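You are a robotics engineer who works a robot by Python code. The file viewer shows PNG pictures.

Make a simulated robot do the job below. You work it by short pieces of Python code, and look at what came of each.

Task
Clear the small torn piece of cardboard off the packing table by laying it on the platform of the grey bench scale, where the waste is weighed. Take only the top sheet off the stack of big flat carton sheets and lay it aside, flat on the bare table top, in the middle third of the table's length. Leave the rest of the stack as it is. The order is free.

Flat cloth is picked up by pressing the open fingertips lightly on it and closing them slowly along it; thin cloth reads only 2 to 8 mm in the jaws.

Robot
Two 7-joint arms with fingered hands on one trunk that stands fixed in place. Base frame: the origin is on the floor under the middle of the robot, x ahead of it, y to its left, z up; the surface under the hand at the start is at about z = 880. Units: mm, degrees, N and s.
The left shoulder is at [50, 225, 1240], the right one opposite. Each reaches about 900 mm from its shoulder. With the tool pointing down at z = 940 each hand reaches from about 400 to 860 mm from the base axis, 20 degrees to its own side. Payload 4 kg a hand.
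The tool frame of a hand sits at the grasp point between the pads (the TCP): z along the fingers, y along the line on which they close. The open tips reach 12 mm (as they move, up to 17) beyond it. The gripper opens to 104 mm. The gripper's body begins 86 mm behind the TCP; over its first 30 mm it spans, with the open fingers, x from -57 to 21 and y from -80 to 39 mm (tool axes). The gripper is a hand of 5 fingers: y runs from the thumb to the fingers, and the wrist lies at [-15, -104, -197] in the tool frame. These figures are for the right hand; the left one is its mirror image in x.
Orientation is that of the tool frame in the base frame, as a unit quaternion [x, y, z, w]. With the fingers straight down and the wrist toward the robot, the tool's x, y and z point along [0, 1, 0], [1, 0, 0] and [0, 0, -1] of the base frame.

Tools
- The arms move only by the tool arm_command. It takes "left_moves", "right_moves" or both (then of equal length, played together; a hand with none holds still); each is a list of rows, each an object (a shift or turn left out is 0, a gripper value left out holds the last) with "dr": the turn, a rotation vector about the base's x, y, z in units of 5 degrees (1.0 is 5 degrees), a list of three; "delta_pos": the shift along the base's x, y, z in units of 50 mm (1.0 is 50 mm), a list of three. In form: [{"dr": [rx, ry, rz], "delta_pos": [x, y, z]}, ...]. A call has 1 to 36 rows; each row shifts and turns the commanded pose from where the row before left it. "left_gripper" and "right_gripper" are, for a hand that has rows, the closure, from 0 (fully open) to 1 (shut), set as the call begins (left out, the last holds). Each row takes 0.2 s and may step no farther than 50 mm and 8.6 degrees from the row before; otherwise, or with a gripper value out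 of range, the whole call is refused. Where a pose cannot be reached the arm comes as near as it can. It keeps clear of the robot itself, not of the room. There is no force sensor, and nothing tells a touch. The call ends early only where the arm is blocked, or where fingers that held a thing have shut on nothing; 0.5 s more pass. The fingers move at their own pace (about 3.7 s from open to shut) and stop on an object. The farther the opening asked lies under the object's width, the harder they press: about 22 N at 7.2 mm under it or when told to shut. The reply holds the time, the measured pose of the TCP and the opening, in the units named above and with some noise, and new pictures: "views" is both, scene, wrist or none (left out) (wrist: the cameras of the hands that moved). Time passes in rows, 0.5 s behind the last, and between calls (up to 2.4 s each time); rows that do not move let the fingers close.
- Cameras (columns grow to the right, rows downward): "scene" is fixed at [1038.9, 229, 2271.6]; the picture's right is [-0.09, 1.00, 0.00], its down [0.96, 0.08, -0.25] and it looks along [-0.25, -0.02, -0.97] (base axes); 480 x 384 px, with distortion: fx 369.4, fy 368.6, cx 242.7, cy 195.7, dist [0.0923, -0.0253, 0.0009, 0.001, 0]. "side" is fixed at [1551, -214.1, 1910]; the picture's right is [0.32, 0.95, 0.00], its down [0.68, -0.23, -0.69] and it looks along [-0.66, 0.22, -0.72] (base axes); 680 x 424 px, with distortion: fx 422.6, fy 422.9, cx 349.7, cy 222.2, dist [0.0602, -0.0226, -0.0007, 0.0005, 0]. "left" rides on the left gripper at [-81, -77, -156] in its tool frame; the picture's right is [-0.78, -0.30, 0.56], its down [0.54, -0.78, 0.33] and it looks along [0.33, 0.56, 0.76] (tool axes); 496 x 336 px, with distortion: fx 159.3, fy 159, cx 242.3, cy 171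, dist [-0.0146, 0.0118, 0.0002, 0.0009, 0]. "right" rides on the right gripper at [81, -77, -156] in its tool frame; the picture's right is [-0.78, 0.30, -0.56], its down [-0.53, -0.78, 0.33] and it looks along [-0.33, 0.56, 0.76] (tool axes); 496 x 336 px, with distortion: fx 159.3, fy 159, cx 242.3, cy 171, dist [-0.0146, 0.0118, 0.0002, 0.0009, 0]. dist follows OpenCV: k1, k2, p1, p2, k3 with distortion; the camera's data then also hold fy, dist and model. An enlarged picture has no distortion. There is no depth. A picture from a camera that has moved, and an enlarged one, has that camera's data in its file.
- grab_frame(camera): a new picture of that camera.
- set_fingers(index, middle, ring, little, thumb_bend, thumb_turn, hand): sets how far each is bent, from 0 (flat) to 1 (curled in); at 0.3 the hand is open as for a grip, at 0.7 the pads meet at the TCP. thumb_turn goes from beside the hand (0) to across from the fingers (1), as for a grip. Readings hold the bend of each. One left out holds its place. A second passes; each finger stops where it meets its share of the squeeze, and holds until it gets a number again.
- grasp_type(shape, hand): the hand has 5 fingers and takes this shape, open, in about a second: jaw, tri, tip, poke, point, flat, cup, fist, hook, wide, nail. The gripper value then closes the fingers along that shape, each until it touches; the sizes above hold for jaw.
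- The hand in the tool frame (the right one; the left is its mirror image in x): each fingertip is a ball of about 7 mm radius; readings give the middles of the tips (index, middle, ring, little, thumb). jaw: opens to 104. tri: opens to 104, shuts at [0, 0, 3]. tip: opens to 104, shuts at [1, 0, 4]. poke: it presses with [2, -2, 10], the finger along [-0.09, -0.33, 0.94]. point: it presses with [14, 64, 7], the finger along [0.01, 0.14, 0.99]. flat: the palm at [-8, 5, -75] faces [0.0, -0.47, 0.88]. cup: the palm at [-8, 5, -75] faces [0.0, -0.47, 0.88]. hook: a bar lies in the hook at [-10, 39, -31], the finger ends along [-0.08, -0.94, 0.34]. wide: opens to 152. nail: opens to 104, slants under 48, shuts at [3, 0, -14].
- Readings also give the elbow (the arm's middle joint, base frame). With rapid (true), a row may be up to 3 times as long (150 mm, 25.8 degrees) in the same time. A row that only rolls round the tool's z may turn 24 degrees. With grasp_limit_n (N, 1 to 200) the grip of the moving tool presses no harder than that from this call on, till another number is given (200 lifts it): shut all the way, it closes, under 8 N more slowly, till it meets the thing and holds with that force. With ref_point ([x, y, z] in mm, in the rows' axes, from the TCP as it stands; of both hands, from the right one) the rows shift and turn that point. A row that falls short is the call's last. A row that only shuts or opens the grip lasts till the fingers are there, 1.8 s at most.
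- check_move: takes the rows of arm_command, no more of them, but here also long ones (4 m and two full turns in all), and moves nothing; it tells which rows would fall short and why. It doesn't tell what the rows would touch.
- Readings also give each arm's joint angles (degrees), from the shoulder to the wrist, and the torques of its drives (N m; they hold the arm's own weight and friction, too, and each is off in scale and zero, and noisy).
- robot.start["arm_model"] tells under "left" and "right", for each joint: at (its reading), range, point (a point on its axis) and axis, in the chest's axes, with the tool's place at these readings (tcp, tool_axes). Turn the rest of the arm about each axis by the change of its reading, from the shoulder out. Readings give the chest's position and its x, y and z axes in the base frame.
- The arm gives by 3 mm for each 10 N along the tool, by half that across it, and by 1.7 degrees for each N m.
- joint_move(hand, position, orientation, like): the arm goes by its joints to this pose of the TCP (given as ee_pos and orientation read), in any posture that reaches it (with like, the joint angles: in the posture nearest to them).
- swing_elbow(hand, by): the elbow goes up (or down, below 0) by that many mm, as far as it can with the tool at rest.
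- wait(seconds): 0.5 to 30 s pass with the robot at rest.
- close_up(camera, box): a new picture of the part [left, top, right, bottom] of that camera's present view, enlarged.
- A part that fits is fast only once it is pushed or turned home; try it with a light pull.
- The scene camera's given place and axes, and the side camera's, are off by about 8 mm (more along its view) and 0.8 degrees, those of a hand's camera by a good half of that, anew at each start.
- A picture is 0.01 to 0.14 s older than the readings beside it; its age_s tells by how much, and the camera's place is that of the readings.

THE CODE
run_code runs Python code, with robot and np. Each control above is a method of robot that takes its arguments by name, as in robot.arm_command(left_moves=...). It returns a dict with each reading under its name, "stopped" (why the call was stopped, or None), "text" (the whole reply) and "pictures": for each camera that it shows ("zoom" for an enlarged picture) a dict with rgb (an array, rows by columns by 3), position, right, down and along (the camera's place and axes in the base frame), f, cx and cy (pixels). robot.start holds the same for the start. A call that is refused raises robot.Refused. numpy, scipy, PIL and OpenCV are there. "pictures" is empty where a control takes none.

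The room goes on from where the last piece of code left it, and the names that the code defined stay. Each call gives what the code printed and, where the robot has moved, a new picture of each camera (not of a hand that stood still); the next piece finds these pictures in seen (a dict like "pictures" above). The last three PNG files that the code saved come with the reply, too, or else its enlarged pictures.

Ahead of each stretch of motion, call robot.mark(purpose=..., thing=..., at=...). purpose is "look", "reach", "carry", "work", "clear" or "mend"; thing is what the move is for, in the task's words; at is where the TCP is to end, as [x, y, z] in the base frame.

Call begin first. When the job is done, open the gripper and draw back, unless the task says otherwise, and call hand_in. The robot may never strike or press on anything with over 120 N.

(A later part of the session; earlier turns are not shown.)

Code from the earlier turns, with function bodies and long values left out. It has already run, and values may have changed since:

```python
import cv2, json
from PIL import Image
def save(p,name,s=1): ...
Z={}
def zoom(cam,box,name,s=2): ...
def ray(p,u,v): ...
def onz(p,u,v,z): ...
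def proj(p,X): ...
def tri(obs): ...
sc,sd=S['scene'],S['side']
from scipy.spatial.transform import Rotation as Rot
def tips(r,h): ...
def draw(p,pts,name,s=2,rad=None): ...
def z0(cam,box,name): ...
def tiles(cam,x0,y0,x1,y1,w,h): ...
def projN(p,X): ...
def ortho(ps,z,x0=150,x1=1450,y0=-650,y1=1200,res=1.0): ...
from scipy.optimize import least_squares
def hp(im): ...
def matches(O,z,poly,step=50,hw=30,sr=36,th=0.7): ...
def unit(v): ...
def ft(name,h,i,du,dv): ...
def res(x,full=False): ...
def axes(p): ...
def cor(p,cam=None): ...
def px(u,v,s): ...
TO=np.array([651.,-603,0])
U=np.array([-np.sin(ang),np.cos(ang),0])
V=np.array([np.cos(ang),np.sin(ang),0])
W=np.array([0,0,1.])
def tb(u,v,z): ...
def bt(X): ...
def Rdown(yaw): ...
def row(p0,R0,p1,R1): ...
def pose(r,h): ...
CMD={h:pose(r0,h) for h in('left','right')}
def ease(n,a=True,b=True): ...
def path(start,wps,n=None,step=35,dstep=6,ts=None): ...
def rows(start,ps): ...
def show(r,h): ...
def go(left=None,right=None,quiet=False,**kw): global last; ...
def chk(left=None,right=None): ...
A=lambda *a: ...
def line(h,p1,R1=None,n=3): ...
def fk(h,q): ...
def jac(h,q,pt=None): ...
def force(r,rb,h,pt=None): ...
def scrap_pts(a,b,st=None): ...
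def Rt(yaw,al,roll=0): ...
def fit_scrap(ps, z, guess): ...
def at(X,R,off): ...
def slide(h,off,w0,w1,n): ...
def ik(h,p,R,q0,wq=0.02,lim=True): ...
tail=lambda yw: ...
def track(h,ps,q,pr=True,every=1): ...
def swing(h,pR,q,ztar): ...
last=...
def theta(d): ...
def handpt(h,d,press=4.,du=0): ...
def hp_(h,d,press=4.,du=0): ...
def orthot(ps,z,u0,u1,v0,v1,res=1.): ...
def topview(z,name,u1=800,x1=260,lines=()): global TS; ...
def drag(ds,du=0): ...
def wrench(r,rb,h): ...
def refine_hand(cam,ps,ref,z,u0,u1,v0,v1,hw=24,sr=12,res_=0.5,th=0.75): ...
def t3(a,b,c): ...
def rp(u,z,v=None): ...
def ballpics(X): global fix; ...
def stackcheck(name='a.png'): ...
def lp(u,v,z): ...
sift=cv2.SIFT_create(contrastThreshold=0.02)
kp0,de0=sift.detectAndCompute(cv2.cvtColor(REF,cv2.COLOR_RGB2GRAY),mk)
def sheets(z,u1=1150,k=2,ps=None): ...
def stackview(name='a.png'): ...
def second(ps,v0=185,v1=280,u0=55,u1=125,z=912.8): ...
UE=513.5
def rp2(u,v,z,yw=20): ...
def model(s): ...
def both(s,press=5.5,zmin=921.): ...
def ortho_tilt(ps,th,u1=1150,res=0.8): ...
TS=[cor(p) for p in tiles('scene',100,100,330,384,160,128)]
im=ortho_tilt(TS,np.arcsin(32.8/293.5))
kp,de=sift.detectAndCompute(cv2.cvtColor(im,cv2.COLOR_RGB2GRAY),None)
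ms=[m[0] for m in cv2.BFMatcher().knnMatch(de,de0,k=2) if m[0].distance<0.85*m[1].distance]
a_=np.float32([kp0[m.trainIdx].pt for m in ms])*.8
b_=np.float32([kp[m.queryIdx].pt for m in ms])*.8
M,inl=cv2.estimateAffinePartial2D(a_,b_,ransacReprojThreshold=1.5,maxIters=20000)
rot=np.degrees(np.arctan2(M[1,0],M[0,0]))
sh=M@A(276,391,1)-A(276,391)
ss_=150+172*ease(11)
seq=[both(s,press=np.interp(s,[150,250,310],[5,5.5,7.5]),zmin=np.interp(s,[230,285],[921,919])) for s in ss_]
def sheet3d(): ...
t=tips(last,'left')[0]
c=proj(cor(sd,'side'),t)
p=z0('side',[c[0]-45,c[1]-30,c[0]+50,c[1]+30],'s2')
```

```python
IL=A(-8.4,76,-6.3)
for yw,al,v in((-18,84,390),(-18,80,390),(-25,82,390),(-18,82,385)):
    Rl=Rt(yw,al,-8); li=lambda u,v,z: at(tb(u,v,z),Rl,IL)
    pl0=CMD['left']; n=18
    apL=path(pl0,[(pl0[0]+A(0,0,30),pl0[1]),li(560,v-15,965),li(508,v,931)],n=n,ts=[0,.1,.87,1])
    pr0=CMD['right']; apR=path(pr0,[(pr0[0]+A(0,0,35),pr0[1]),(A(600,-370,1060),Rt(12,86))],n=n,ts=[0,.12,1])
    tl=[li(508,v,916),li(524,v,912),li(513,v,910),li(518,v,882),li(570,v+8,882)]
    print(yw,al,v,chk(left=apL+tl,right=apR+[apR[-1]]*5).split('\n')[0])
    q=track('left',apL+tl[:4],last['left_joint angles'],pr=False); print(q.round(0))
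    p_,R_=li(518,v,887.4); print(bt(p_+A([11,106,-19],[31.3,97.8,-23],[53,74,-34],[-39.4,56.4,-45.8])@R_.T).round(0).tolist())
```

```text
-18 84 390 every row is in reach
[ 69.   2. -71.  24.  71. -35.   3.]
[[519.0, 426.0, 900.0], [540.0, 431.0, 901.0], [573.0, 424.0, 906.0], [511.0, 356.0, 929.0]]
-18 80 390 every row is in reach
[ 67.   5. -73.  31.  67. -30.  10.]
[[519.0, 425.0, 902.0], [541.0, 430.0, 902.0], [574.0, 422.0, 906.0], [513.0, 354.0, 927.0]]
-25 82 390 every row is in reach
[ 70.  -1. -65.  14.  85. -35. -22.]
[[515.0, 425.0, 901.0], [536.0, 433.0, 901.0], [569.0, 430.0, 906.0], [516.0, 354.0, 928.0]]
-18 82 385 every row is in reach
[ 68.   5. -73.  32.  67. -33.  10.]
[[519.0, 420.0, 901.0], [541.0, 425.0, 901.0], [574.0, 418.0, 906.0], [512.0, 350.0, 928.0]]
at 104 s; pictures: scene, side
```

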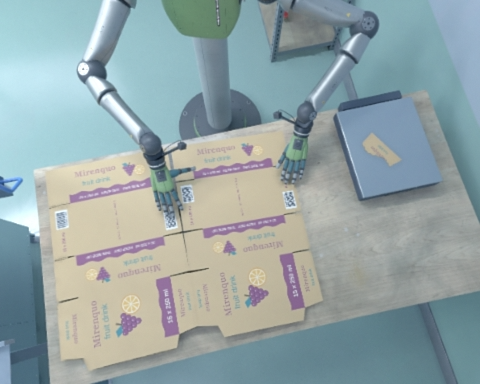

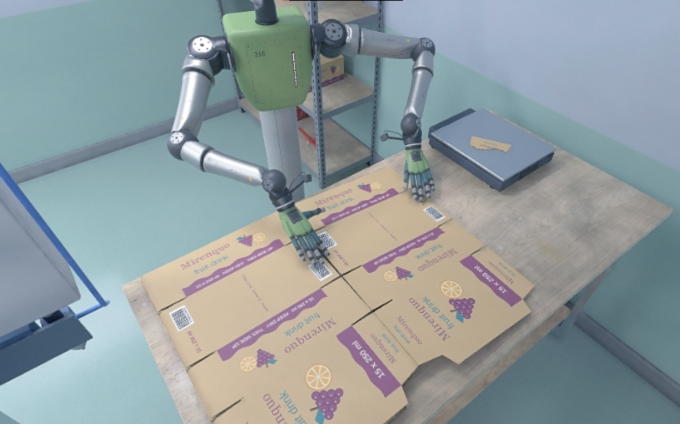

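```python
Rl=Rt(-10,82,-7); VL=390.
def li(u,v,z): return at(tb(u,v,z),Rl,IL)
n=17
apL=path(pl0,[(pl0[0]+A(0,0,30),pl0[1]),li(560,VL-15,965),li(509,VL,932)],n=n,ts=[0,.09,.86,1])
apR=path(pr0,[(pr0[0]+A(0,0,35),pr0[1]),(A(600,-370,1060),Rt(12,86))],n=n,ts=[0,.1,1])
tl=[li(508,VL,916),li(524,VL,912),li(513,VL,910),li(518,VL,882),li(570,VL+8,882)]
c=chk(left=apL+tl,right=apR+[apR[-1]]*5); print(c.split('\n')[0])
if c.startswith('every'):
    robot.mark(purpose='mend',thing='top sheet of the stack of big flat carton sheets',at=[float(x) for x in li(509,VL,917)[0]])
    robot.set_fingers(index=0.17,middle=0.0,ring=0.0,little=0.0,hand='left')
    r=go(left=apL,right=apR); rb=r
    t=tips(r,'left'); print(bt(t))
    x3=sheet3d()
    c=proj(cor(sd,'side'),t[0]); p=z0('side',[c[0]-32,c[1]-20,c[0]+32,c[1]+20],'s2'); draw(cor(p),[t[0]],'b.png',1.5,7.4); print(proj(cor(p),t[0])*1.5)
    c=proj(cor(sc,'scene'),t[0]); p=z0('scene',[c[0]-20,c[1]-16,c[0]+20,c[1]+16],'c2'); draw(cor(p),[t[0]],'c.png',2,7.4); print(proj(cor(p),t[0])*2)
```

```text
every row is in reach
left pos [792.   21.5 915.1] err [-0.04  0.64  0.81] rot err [ 0.11 -0.05 -0.01] open 42.0 bend [0.21, 0.0, 0.0, 0.0, 0.33, 0.05]
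  tips [[-5.6, 69.6, -2.6], [10.7, 106.0, -19.6], [32.7, 98.0, -23.8], [54.8, 76.9, -37.3], [-39.4, 56.4, -45.8]]
  q [71.2, 5.8, -73.7, 39.9, 50.5, -41.3, 33.6] tau [15.34, -1.15, 4.49, 1.17, -0.3, 0.59, 0.11] elbow [380.6, 239.9, 1132.4]
right pos [ 600.5 -369.7 1060.5] err [0.5 0.3 0.5] rot err [-0.08 -0.08 -0.15] open 140.7 bend [0.06, 0.0, 0.0, 0.03, 0.34, 0.16]
  tips [[23.7, 86.5, -16.0], [-11.4, 106.1, -19.1], [-31.3, 97.8, -22.9], [-51.4, 74.0, -35.4], [103.3, -40.6, -62.1]]
  q [69.2, 68.1, -61.9, 98.4, 71.4, -60.3, 18.2] tau [13.88, 2.87, 6.87, 1.55, -0.32, 1.03, 0.18] elbow [190.0, -540.6, 1197.3]
[[514.28 386.04 927.98]
 [515.05 424.6  947.78]
 [538.64 427.54 948.16]
 [569.82 418.34 955.86]
 [497.99 355.71 972.67]]
[494, 387] [742.59 398.45 899.86   0.09   4.13   2.01] 0.1113782442312754
[[529.9  30.8 915.1]
 [521.5 284.6 915.8]
 [508.4 702.4 916.8]
 [592.4 755.4 910.8]
 [878.5 765.4 890.2]
 [958.1 715.2 884.4]
 [979.4  46.6 882.7]
 [922.9 263.7 886.8]]
[518.05 320.61]
[488.72 388.86]
at 109 s; pictures: scene, right, left, side, b.png, c.png
```

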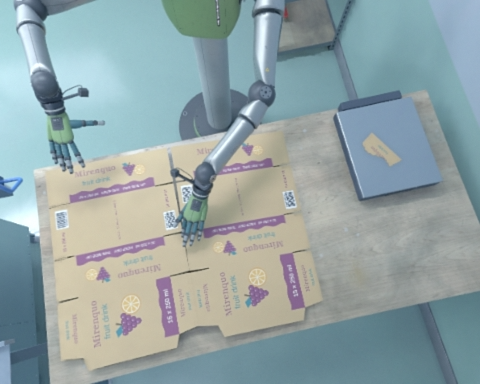

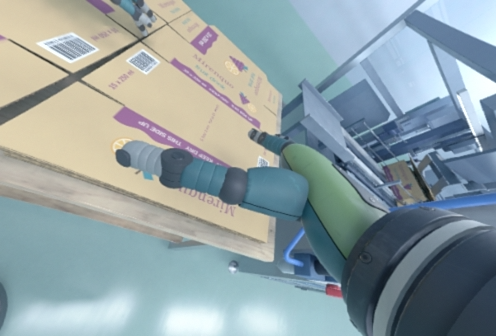

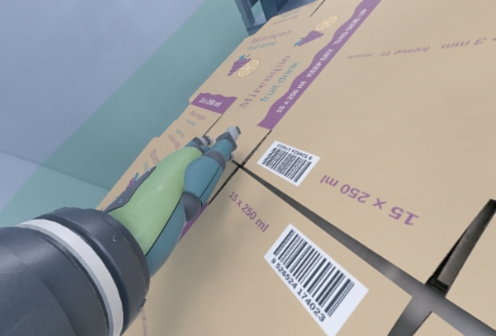

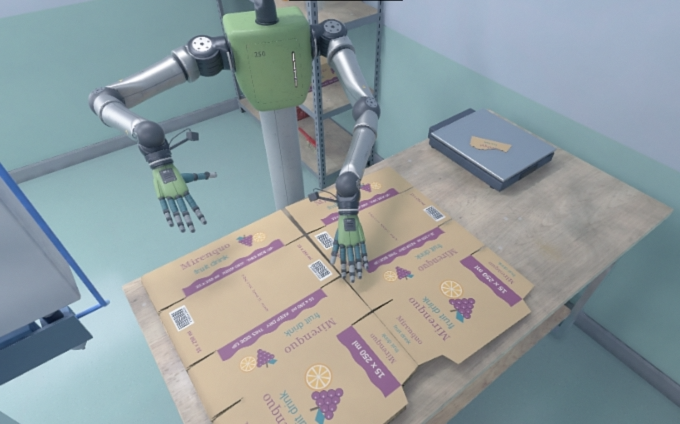

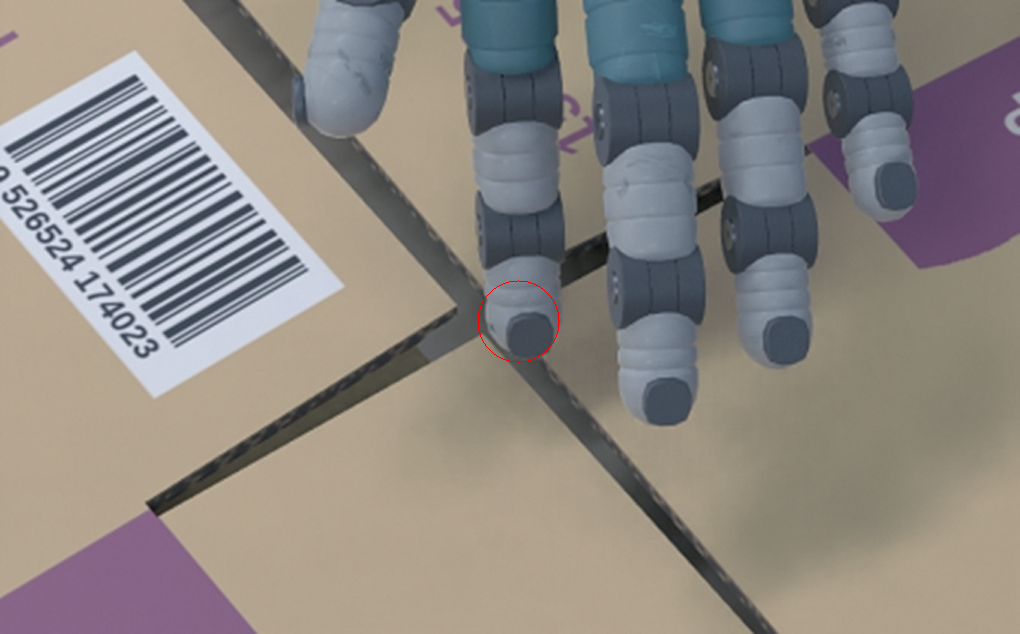

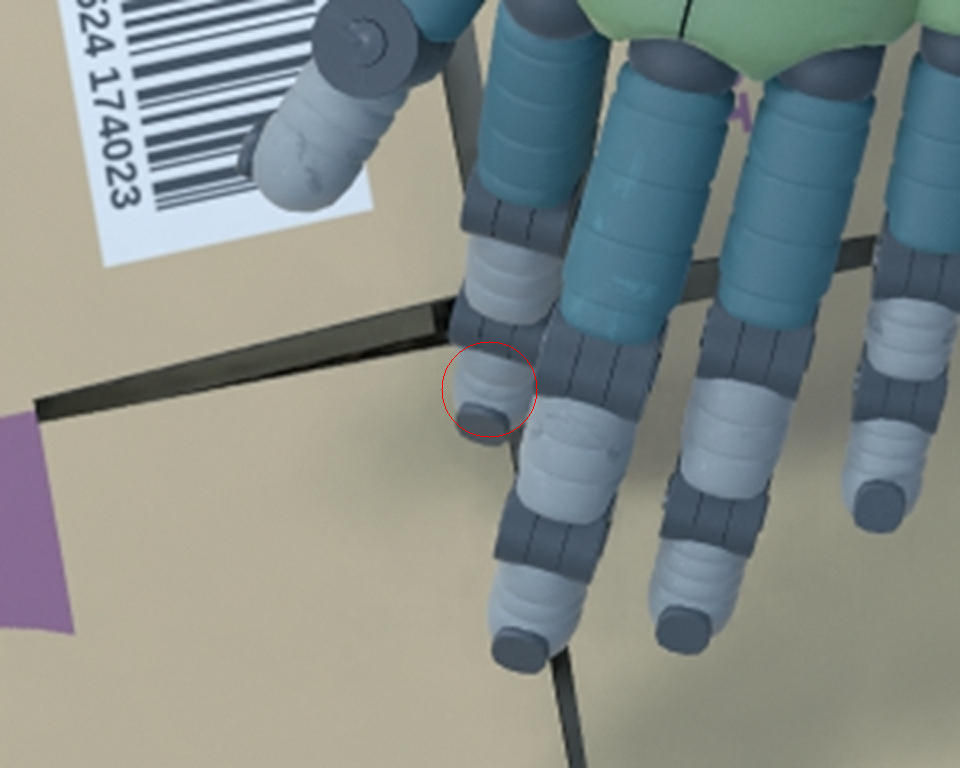

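```python
X,e=tri([(cor(Z['s2']),*px(523,321,1.5)),(cor(Z['c2']),*px(496,390,2))]); print(bt(X),e)
X=(X+t[0])/2; IL=Rl.T@(X-CMD['left'][0]); print(IL)
robot.mark(purpose='carry',thing='top sheet of the stack of big flat carton sheets',at=[float(x) for x in li(569,VL+6,883)[0]])
r=go(left=[li(u,VL,z) for u,z in((511.5,924),(511,918),(512,916),(517,915),(524,913))]); t=tips(r,'left'); print(bt(t)[:2])
x3=sheet3d()
def gapview():
    t=tips(last,'left')
    c=proj(cor(sd,'side'),t[0]); p=z0('side',[c[0]-40,c[1]-25,c[0]+40,c[1]+25],'s2'); draw(cor(p),[t[0]],'b.png',1.5,7.4)
    c=proj(cor(sc,'scene'),t[0]); p=z0('scene',[c[0]-25,c[1]-20,c[0]+25,c[1]+20],'c2'); draw(cor(p),[t[0]],'c.png',2,7.4)
    p=z0('left',[190,110,400,250],'l2'); save(p,'a.png',2.5)
gapview()
```

```text
[515.24 386.2  927.77] [0.1, 0.1]
[-4.66 69.41 -3.49]
left pos [793.2  31.2 900.9] err [0.33 0.35 1.49] rot err [ 0.11 -0.05 -0.01] open 42.0 bend [0.21, 0.0, 0.0, 0.0, 0.33, 0.05]
  tips [[-5.8, 71.3, -2.7], [10.7, 106.0, -19.6], [32.7, 98.0, -23.8], [54.8, 76.9, -37.3], [-39.4, 56.4, -45.8]]
  q [69.9, 5.9, -73.3, 38.4, 50.7, -39.5, 31.9] tau [15.75, -1.65, 4.86, 0.63, -0.13, 0.45, -0.05] elbow [380.2, 242.4, 1122.8]
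[[522.21 391.58 914.13]
 [523.9  428.75 933.58]]
[506, 442] [749.25 399.79 883.62   0.04   0.02   1.3 ] 0.11162344200596408
[[531.5  34.8 883.4]
 [526.2 288.7 883.6]
 [518.2 706.6 883.9]
 [603.1 758.6 883.9]
 [890.  765.1 883.8]
 [969.2 713.9 883.8]
 [982.4  45.  883.3]
 [928.4 262.8 883.5]]
at 110 s; pictures: scene, left, side, b.png, c.png, a.png
```

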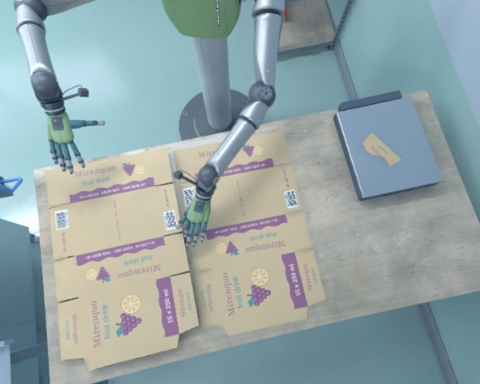

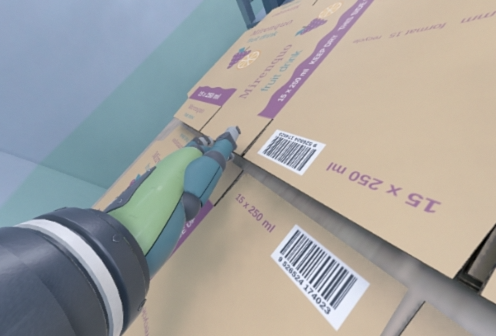

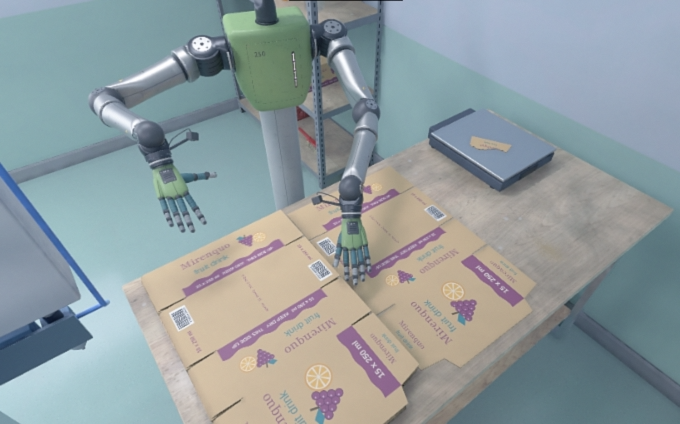

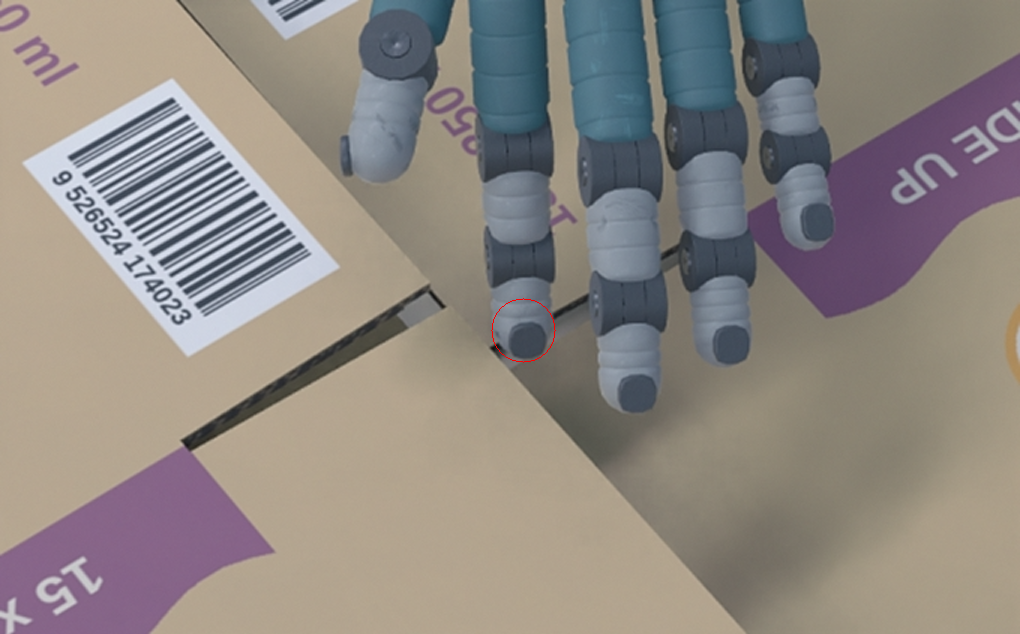

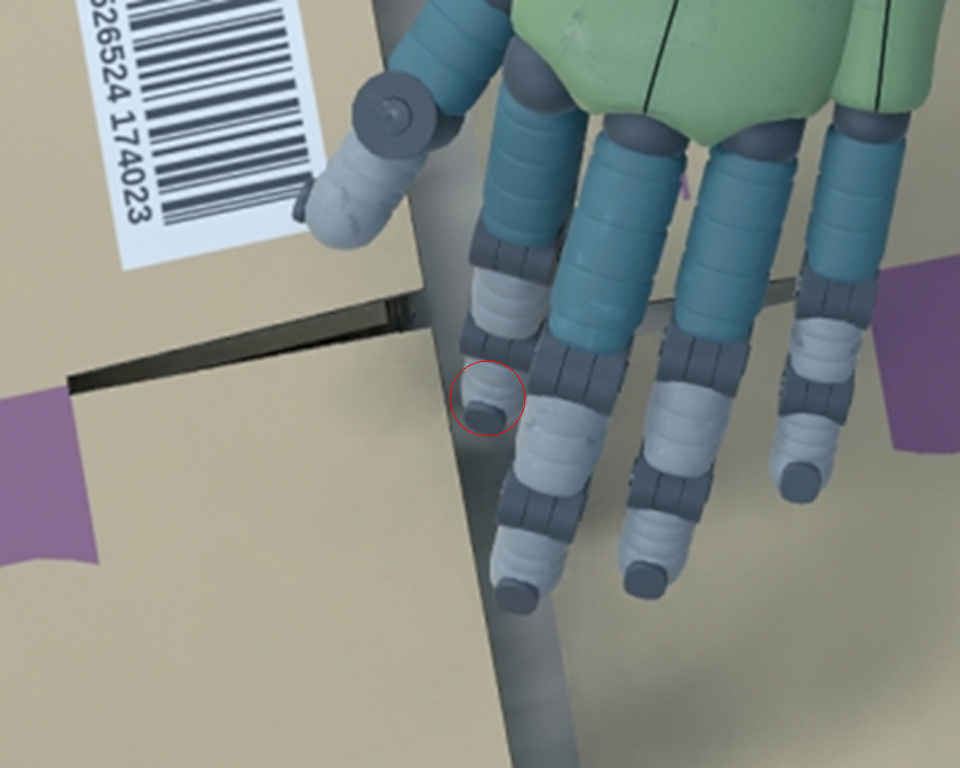

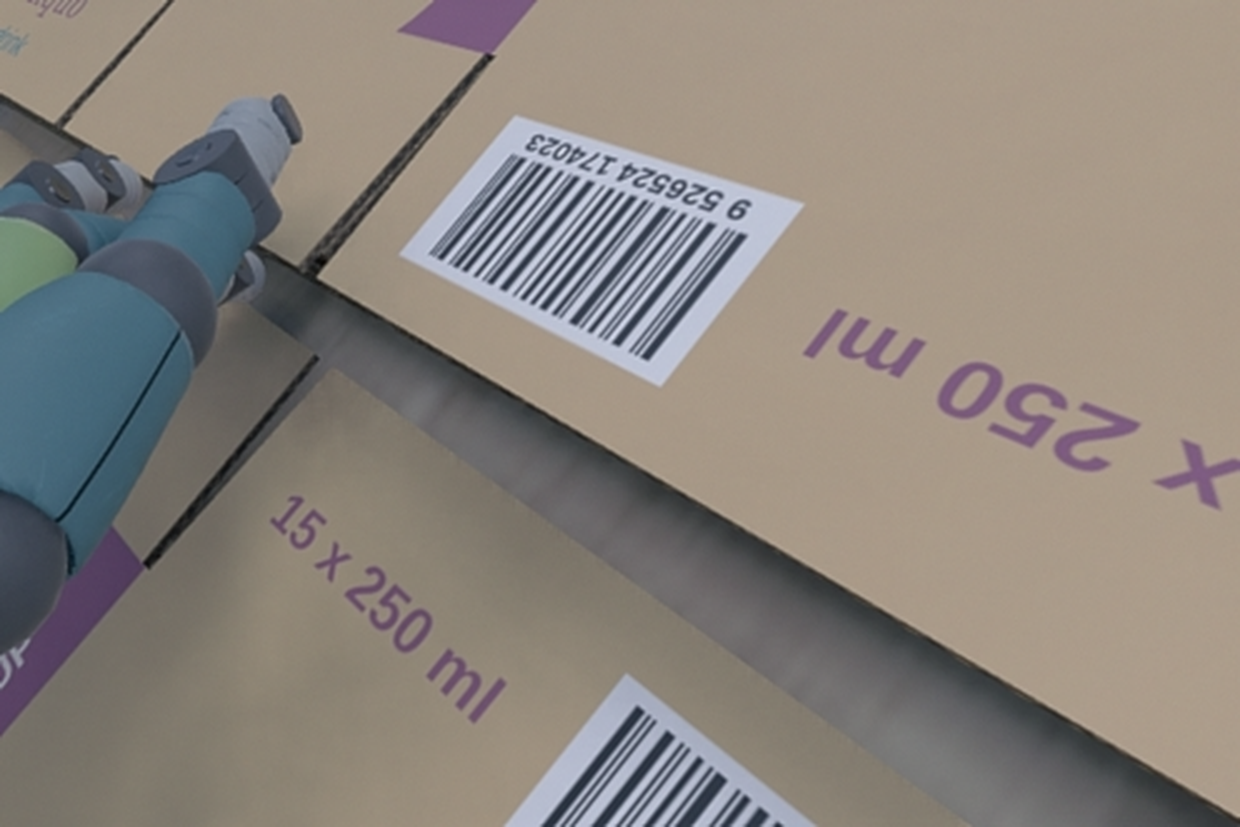

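```python
second(stackview('d.png'))
robot.mark(purpose='mend',thing='rest of the stack',at=[float(x) for x in li(513.5,VL,908)[0]])
r=go(left=[li(u,VL,z) for u,z in((524,909.5),(521,908),(518,908),(515.5,908),(513.5,908))]); t=tips(r,'left'); print(bt(t)[:2])
gapview(); second(stackview('d.png'))
```

```text
second sheet shift du 8.4 dv -1.2 0.93
left pos [797.2  21.2 895.1] err [1.08 0.34 0.69] rot err [ 0.11 -0.05 -0.01] open 42.3 bend [0.21, 0.0, 0.0, 0.0, 0.33, 0.05]
  tips [[-5.5, 69.5, -1.6], [10.7, 106.0, -19.6], [32.7, 98.0, -23.8], [54.8, 76.9, -37.3], [-39.4, 56.4, -45.8]]
  q [70.1, 3.3, -72.9, 34.3, 51.2, -38.4, 30.5] tau [15.95, -2.23, 4.28, 1.2, -0.19, 0.61, 0.07] elbow [383.7, 223.8, 1127.1]
[[512.35 390.92 906.97]
 [513.15 429.45 927.78]]
second sheet shift du 2.4 dv -1.2 0.93
at 112 s; pictures: scene, left, side, c.png, a.png, d.png
```

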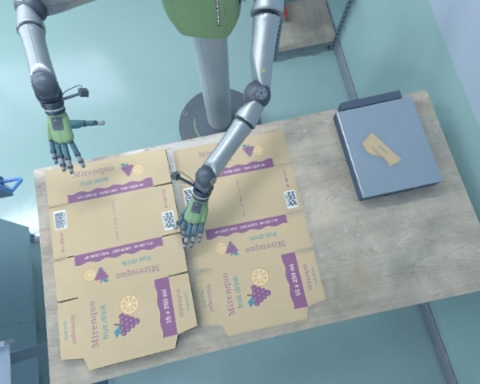

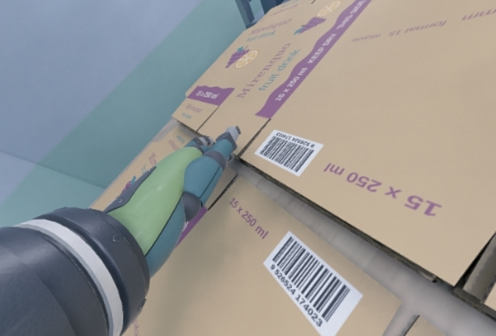

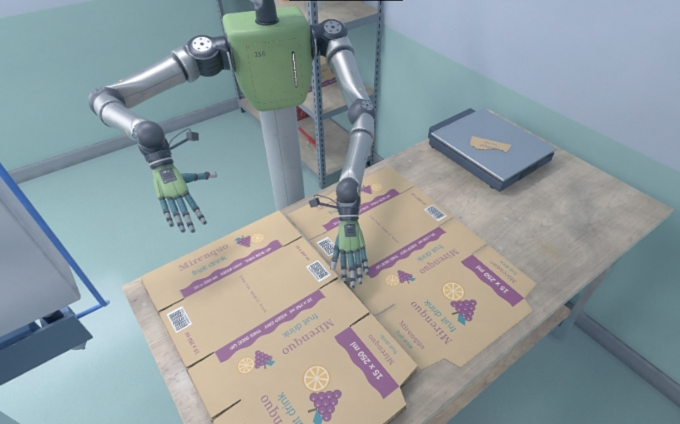

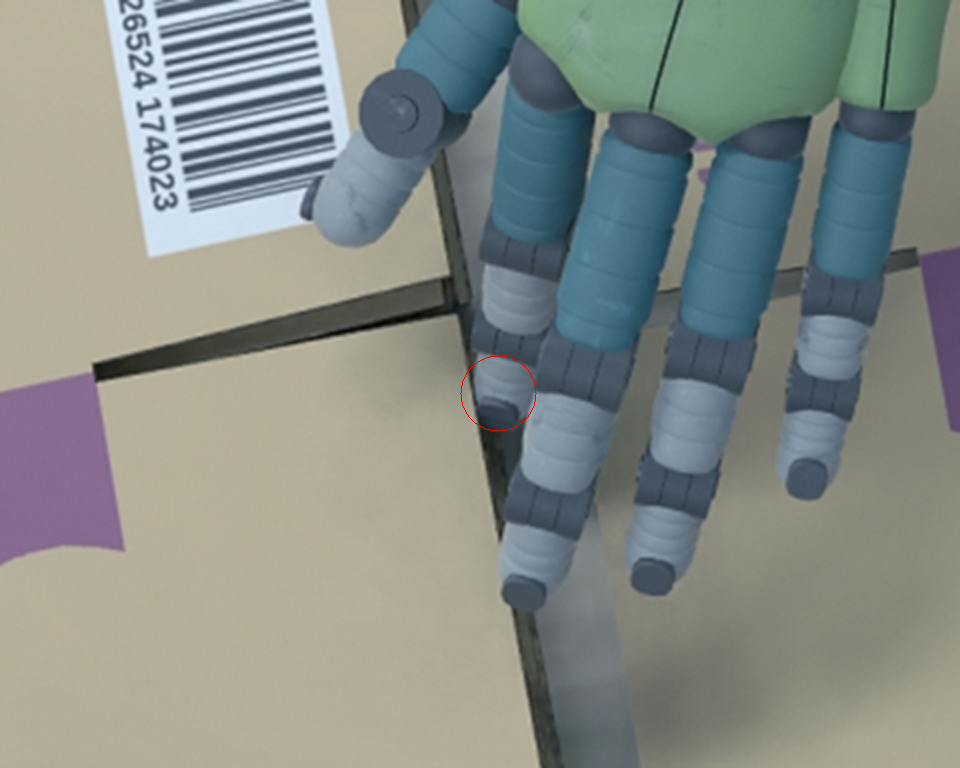

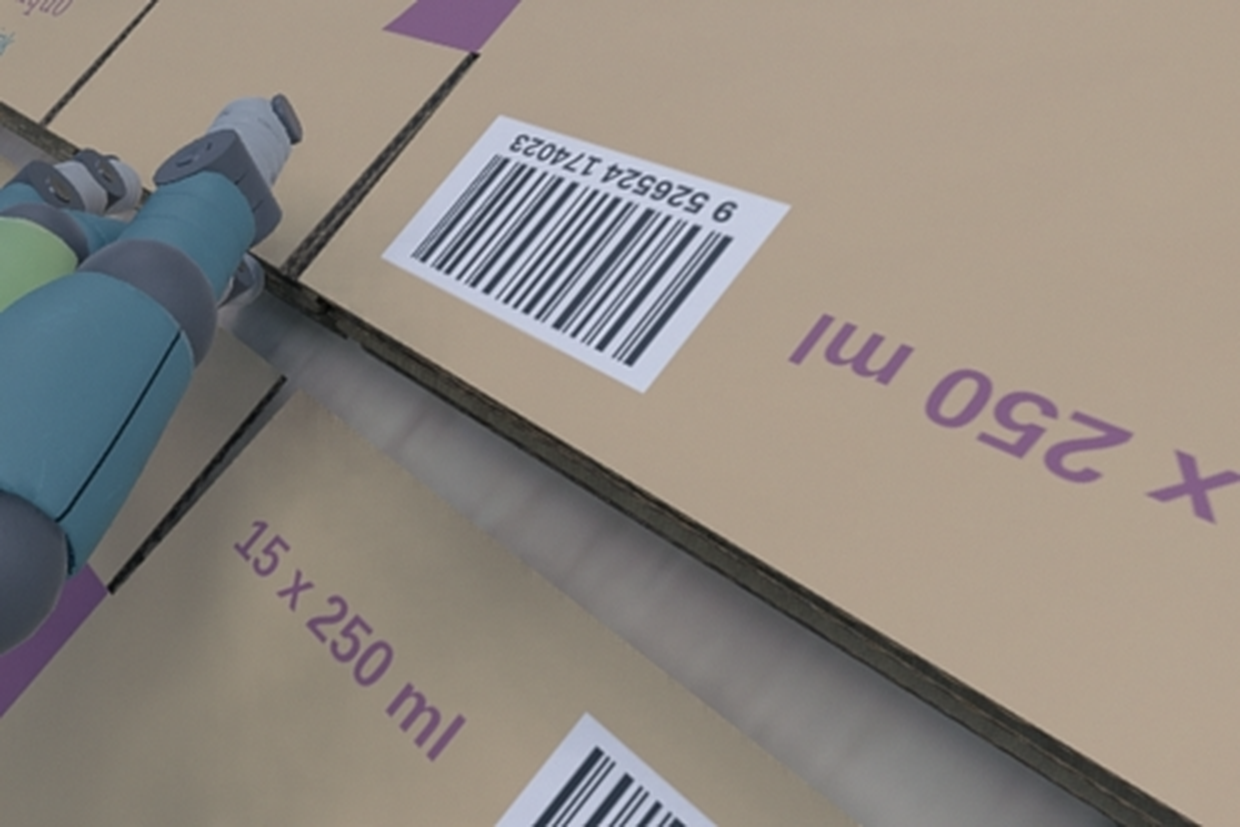

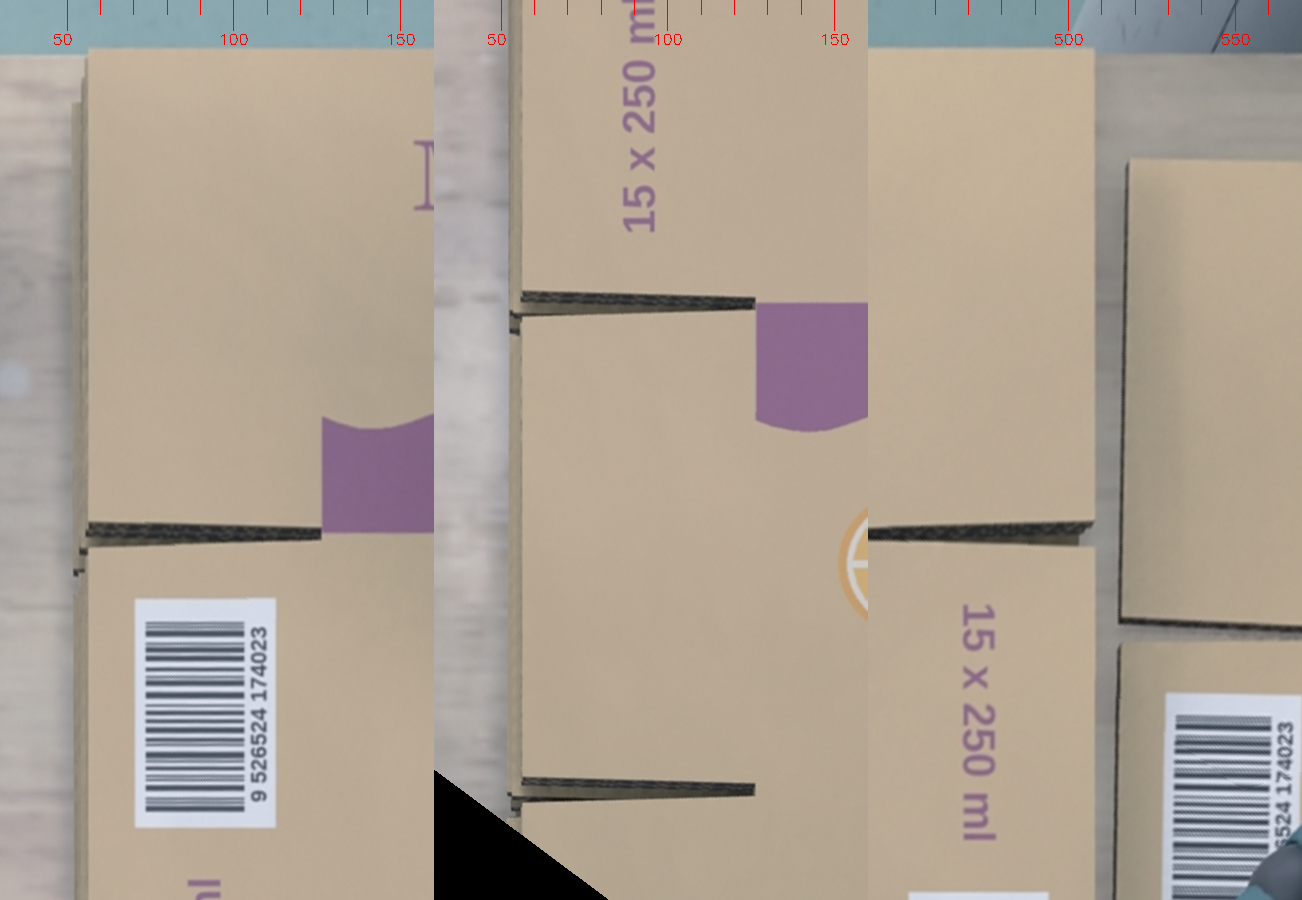

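```python
robot.mark(purpose='carry',thing='top sheet of the stack of big flat carton sheets',at=[float(x) for x in li(570,VL+7,882)[0]])
ps=[li(u,v,z) for u,v,z in((519,390,906),(520,391,899),(519.5,392,892),(519,392,886),(519.5,392,883),(524,392.5,881.5),(531,393,881),(536,393.5,881))]
c=chk(left=ps); print(c.split('\n')[0])
if c.startswith('every'):
    r=go(left=ps); t=tips(r,'left'); print(bt(t)[[0,1,4]])
    x3=sheet3d(); second(stackview('d.png')); gapview()
```

```text
every row is in reach
left pos [794.   41.8 870.6] err [ 1.52 -1.54  3.19] rot err [-0.01 -0.62 -0.23] open 40.9 bend [0.19, 0.0, 0.0, 0.0, 0.33, 0.05]
  tips [[-7.5, 73.2, -3.5], [10.7, 106.0, -19.6], [32.7, 98.0, -23.8], [54.8, 76.9, -37.3], [-39.4, 56.4, -45.8]]
  q [68.2, 5.7, -74.8, 35.0, 52.8, -34.9, 29.6] tau [13.92, -0.01, 3.74, 0.07, -0.18, -0.04, -0.04] elbow [379.1, 239.9, 1115.2]
[[529.68 396.17 885.83]
 [533.53 432.36 904.32]
 [516.86 363.18 928.68]]
[494, 425] [763.04 403.56 883.6    0.04   0.04   1.84] 0.11049902229177633
[[548.7  36.5 883.5]
 [541.1 290.4 883.7]
 [529.1 708.2 884. ]
 [613.5 760.9 883.9]
 [900.4 770.2 883.7]
 [980.  719.7 883.6]
 [999.5  51.  883.2]
 [943.5 268.3 883.4]]
second sheet shift du 2.4 dv -1.2 0.93
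at 114 s; pictures: scene, left, side, b.png, c.png, a.png
```

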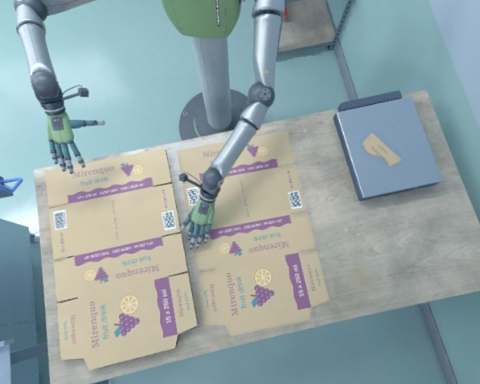

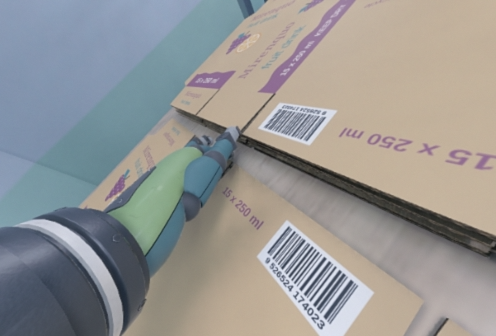

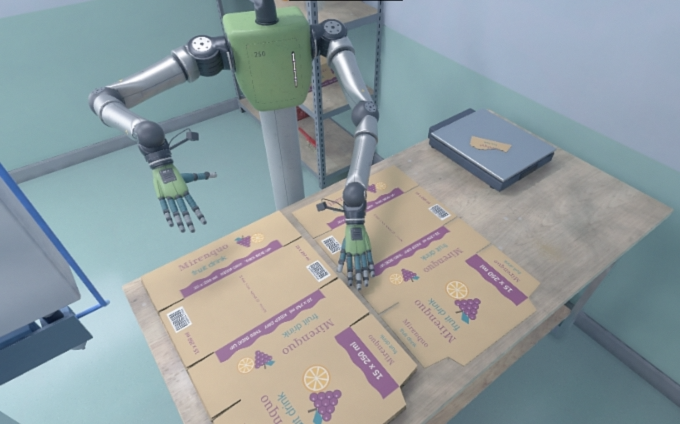

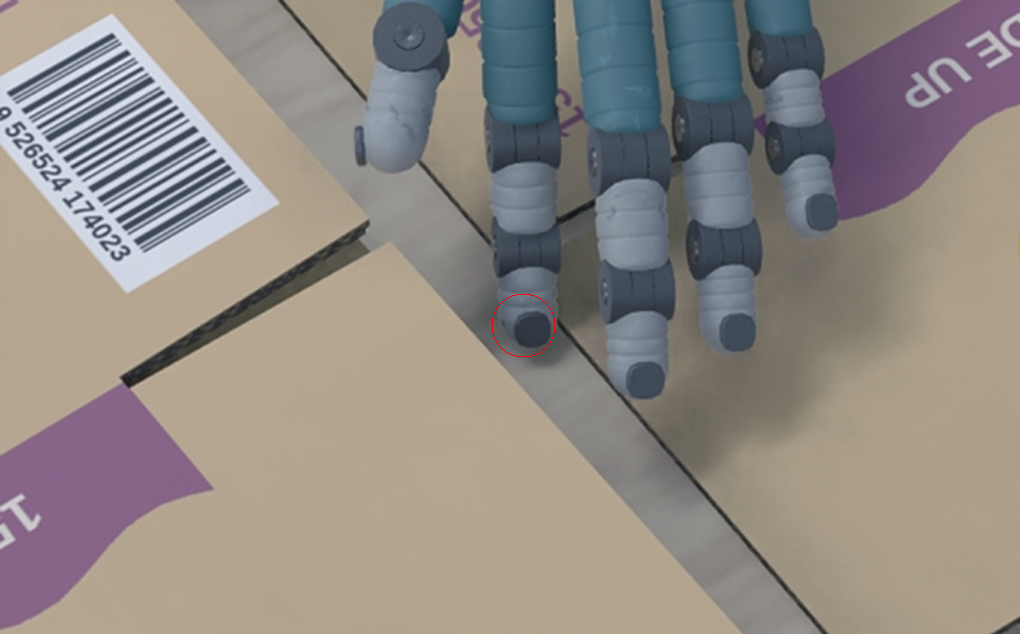

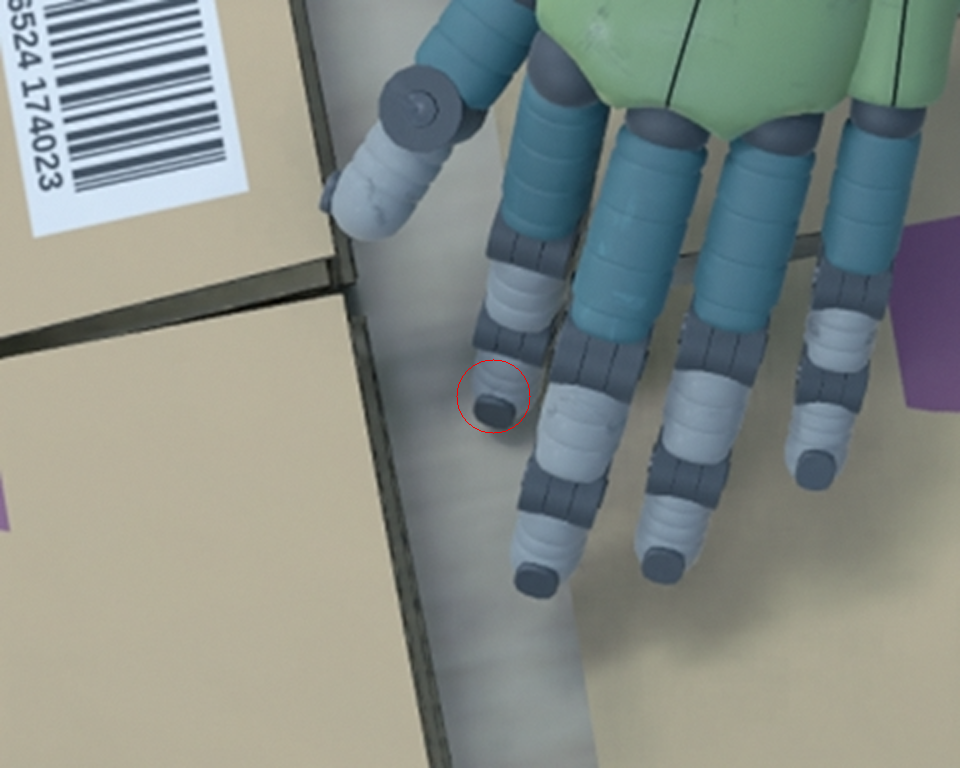

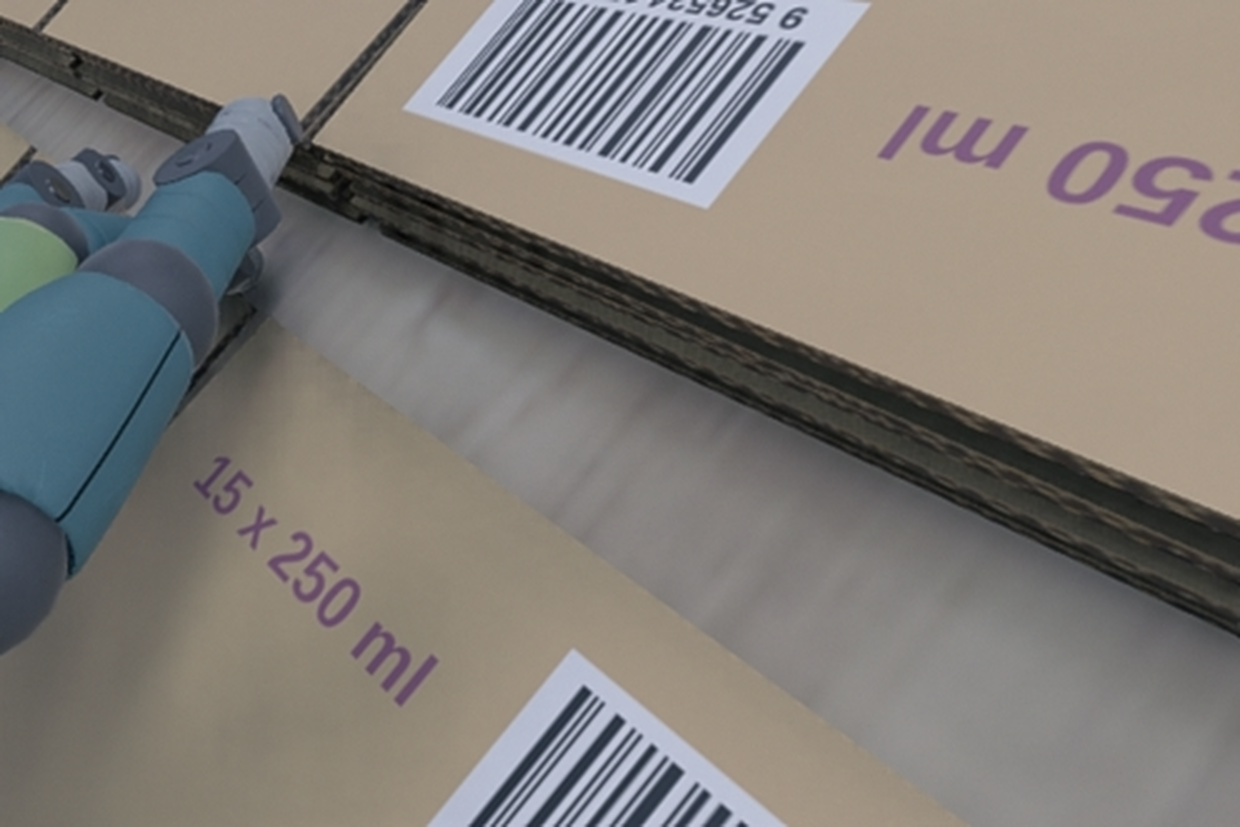

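```python
ps=[li(536+37*s,393.5+3.5*s,881-0.5*s) for s in ease(6)]
r=go(left=ps); t=tips(r,'left'); print(bt(t)[[0,1,4]])
x3=sheet3d()
```

```text
left pos [784.5  78.2 870.5] err [ 0.15 -1.41  3.59] rot err [-0.01 -0.62 -0.23] open 40.7 bend [0.19, 0.0, 0.0, 0.0, 0.33, 0.05]
  tips [[-7.5, 73.2, -3.5], [10.7, 106.0, -19.6], [32.7, 98.0, -23.8], [54.8, 76.9, -37.3], [-39.4, 56.4, -45.8]]
  q [66.7, 12.6, -74.1, 43.3, 51.7, -36.1, 30.8] tau [12.88, 0.31, 4.12, 0.08, -0.22, -0.1, -0.01] elbow [371.4, 283.0, 1108.7]
[[567.23 398.41 885.73]
 [571.08 434.6  904.22]
 [554.41 365.42 928.58]]
[539, 439] [799.46 410.08 883.87   0.05   0.04   2.59] 0.11481972408887486
[[ 589.9   40.2  883.7]
 [ 579.   294.   883.9]
 [ 561.6  711.6  884.3]
 [ 645.3  765.5  884.3]
 [ 932.   778.4  884.1]
 [1012.3  729.   884. ]
 [1040.5   60.6  883.4]
 [ 981.6  277.2  883.6]]
at 115 s; pictures: scene, left, side, 509_zoom.png, 510_zoom.png, 511_zoom.png
```

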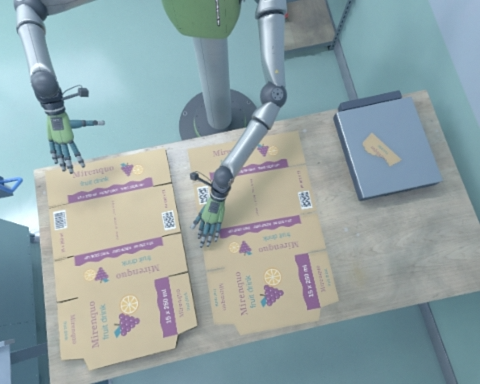

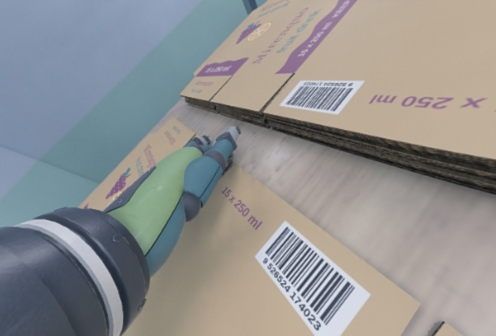

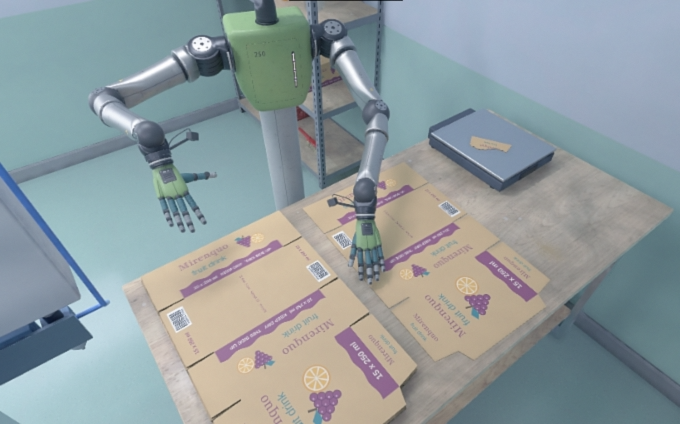

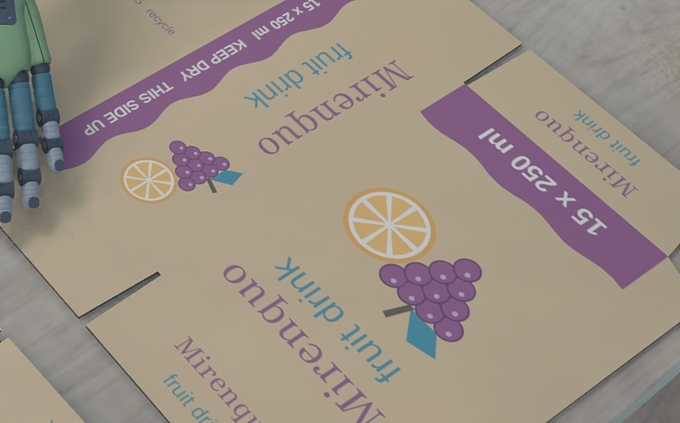

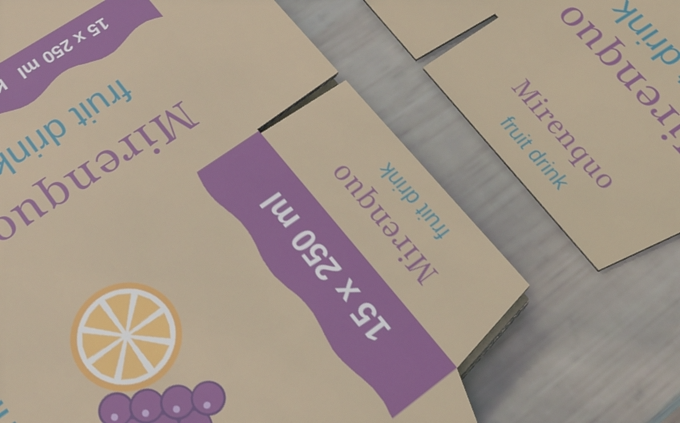

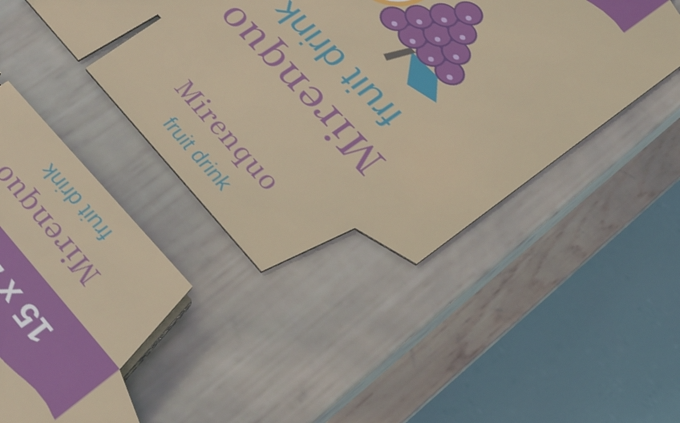

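```python
pl0=CMD['left']
ps=path(pl0,[(pl0[0]+A(0,0,40)-2*U,pl0[1]),(A(580,300,1080),Rt(0,86))],n=12,ts=[0,.16,1])
c=chk(left=ps); print(c.split('\n')[0])
robot.mark(purpose='clear',thing='top sheet of the stack of big flat carton sheets',at=[580,300,1080])
r=go(left=ps,right=[CMD['right']]*len(ps),left_gripper=0.0,right_gripper=0.0)
x3=sheet3d(); second(stackview('d.png'))
TS=[cor(p) for p in tiles('scene',20,80,480,384,160,128)]
im=orthot(TS,882,-30,1630,-30,830,1.0)
for u in(533,1066): cv2.line(im,(u+30,0),(u+30,860),(255,0,0),1)
Image.fromarray(im).save('a.png'); sheets(913.4,u1=520,k=1)
p=z0('side',[420,95,570,200],'s_end'); Image.fromarray(np.hstack([Z['s_scale']['rgb'],p['rgb']]).astype(np.uint8)).save('b.png')
stackcheck('c.png')
```

```text
every row is in reach
Traceback (most recent call last):
  File "code81", line 6, in <module>
    r=go(left=ps,right=[CMD['right']]*len(ps),left_gripper=0.0,right_gripper=0.0)
  File "code11", line 37, in go
    r=robot.arm_command(**kw); last=r; LOG.append(r)
Refused: row 8 steps farther than a row can; nothing moved
at 115 s; pictures: scene, side
```

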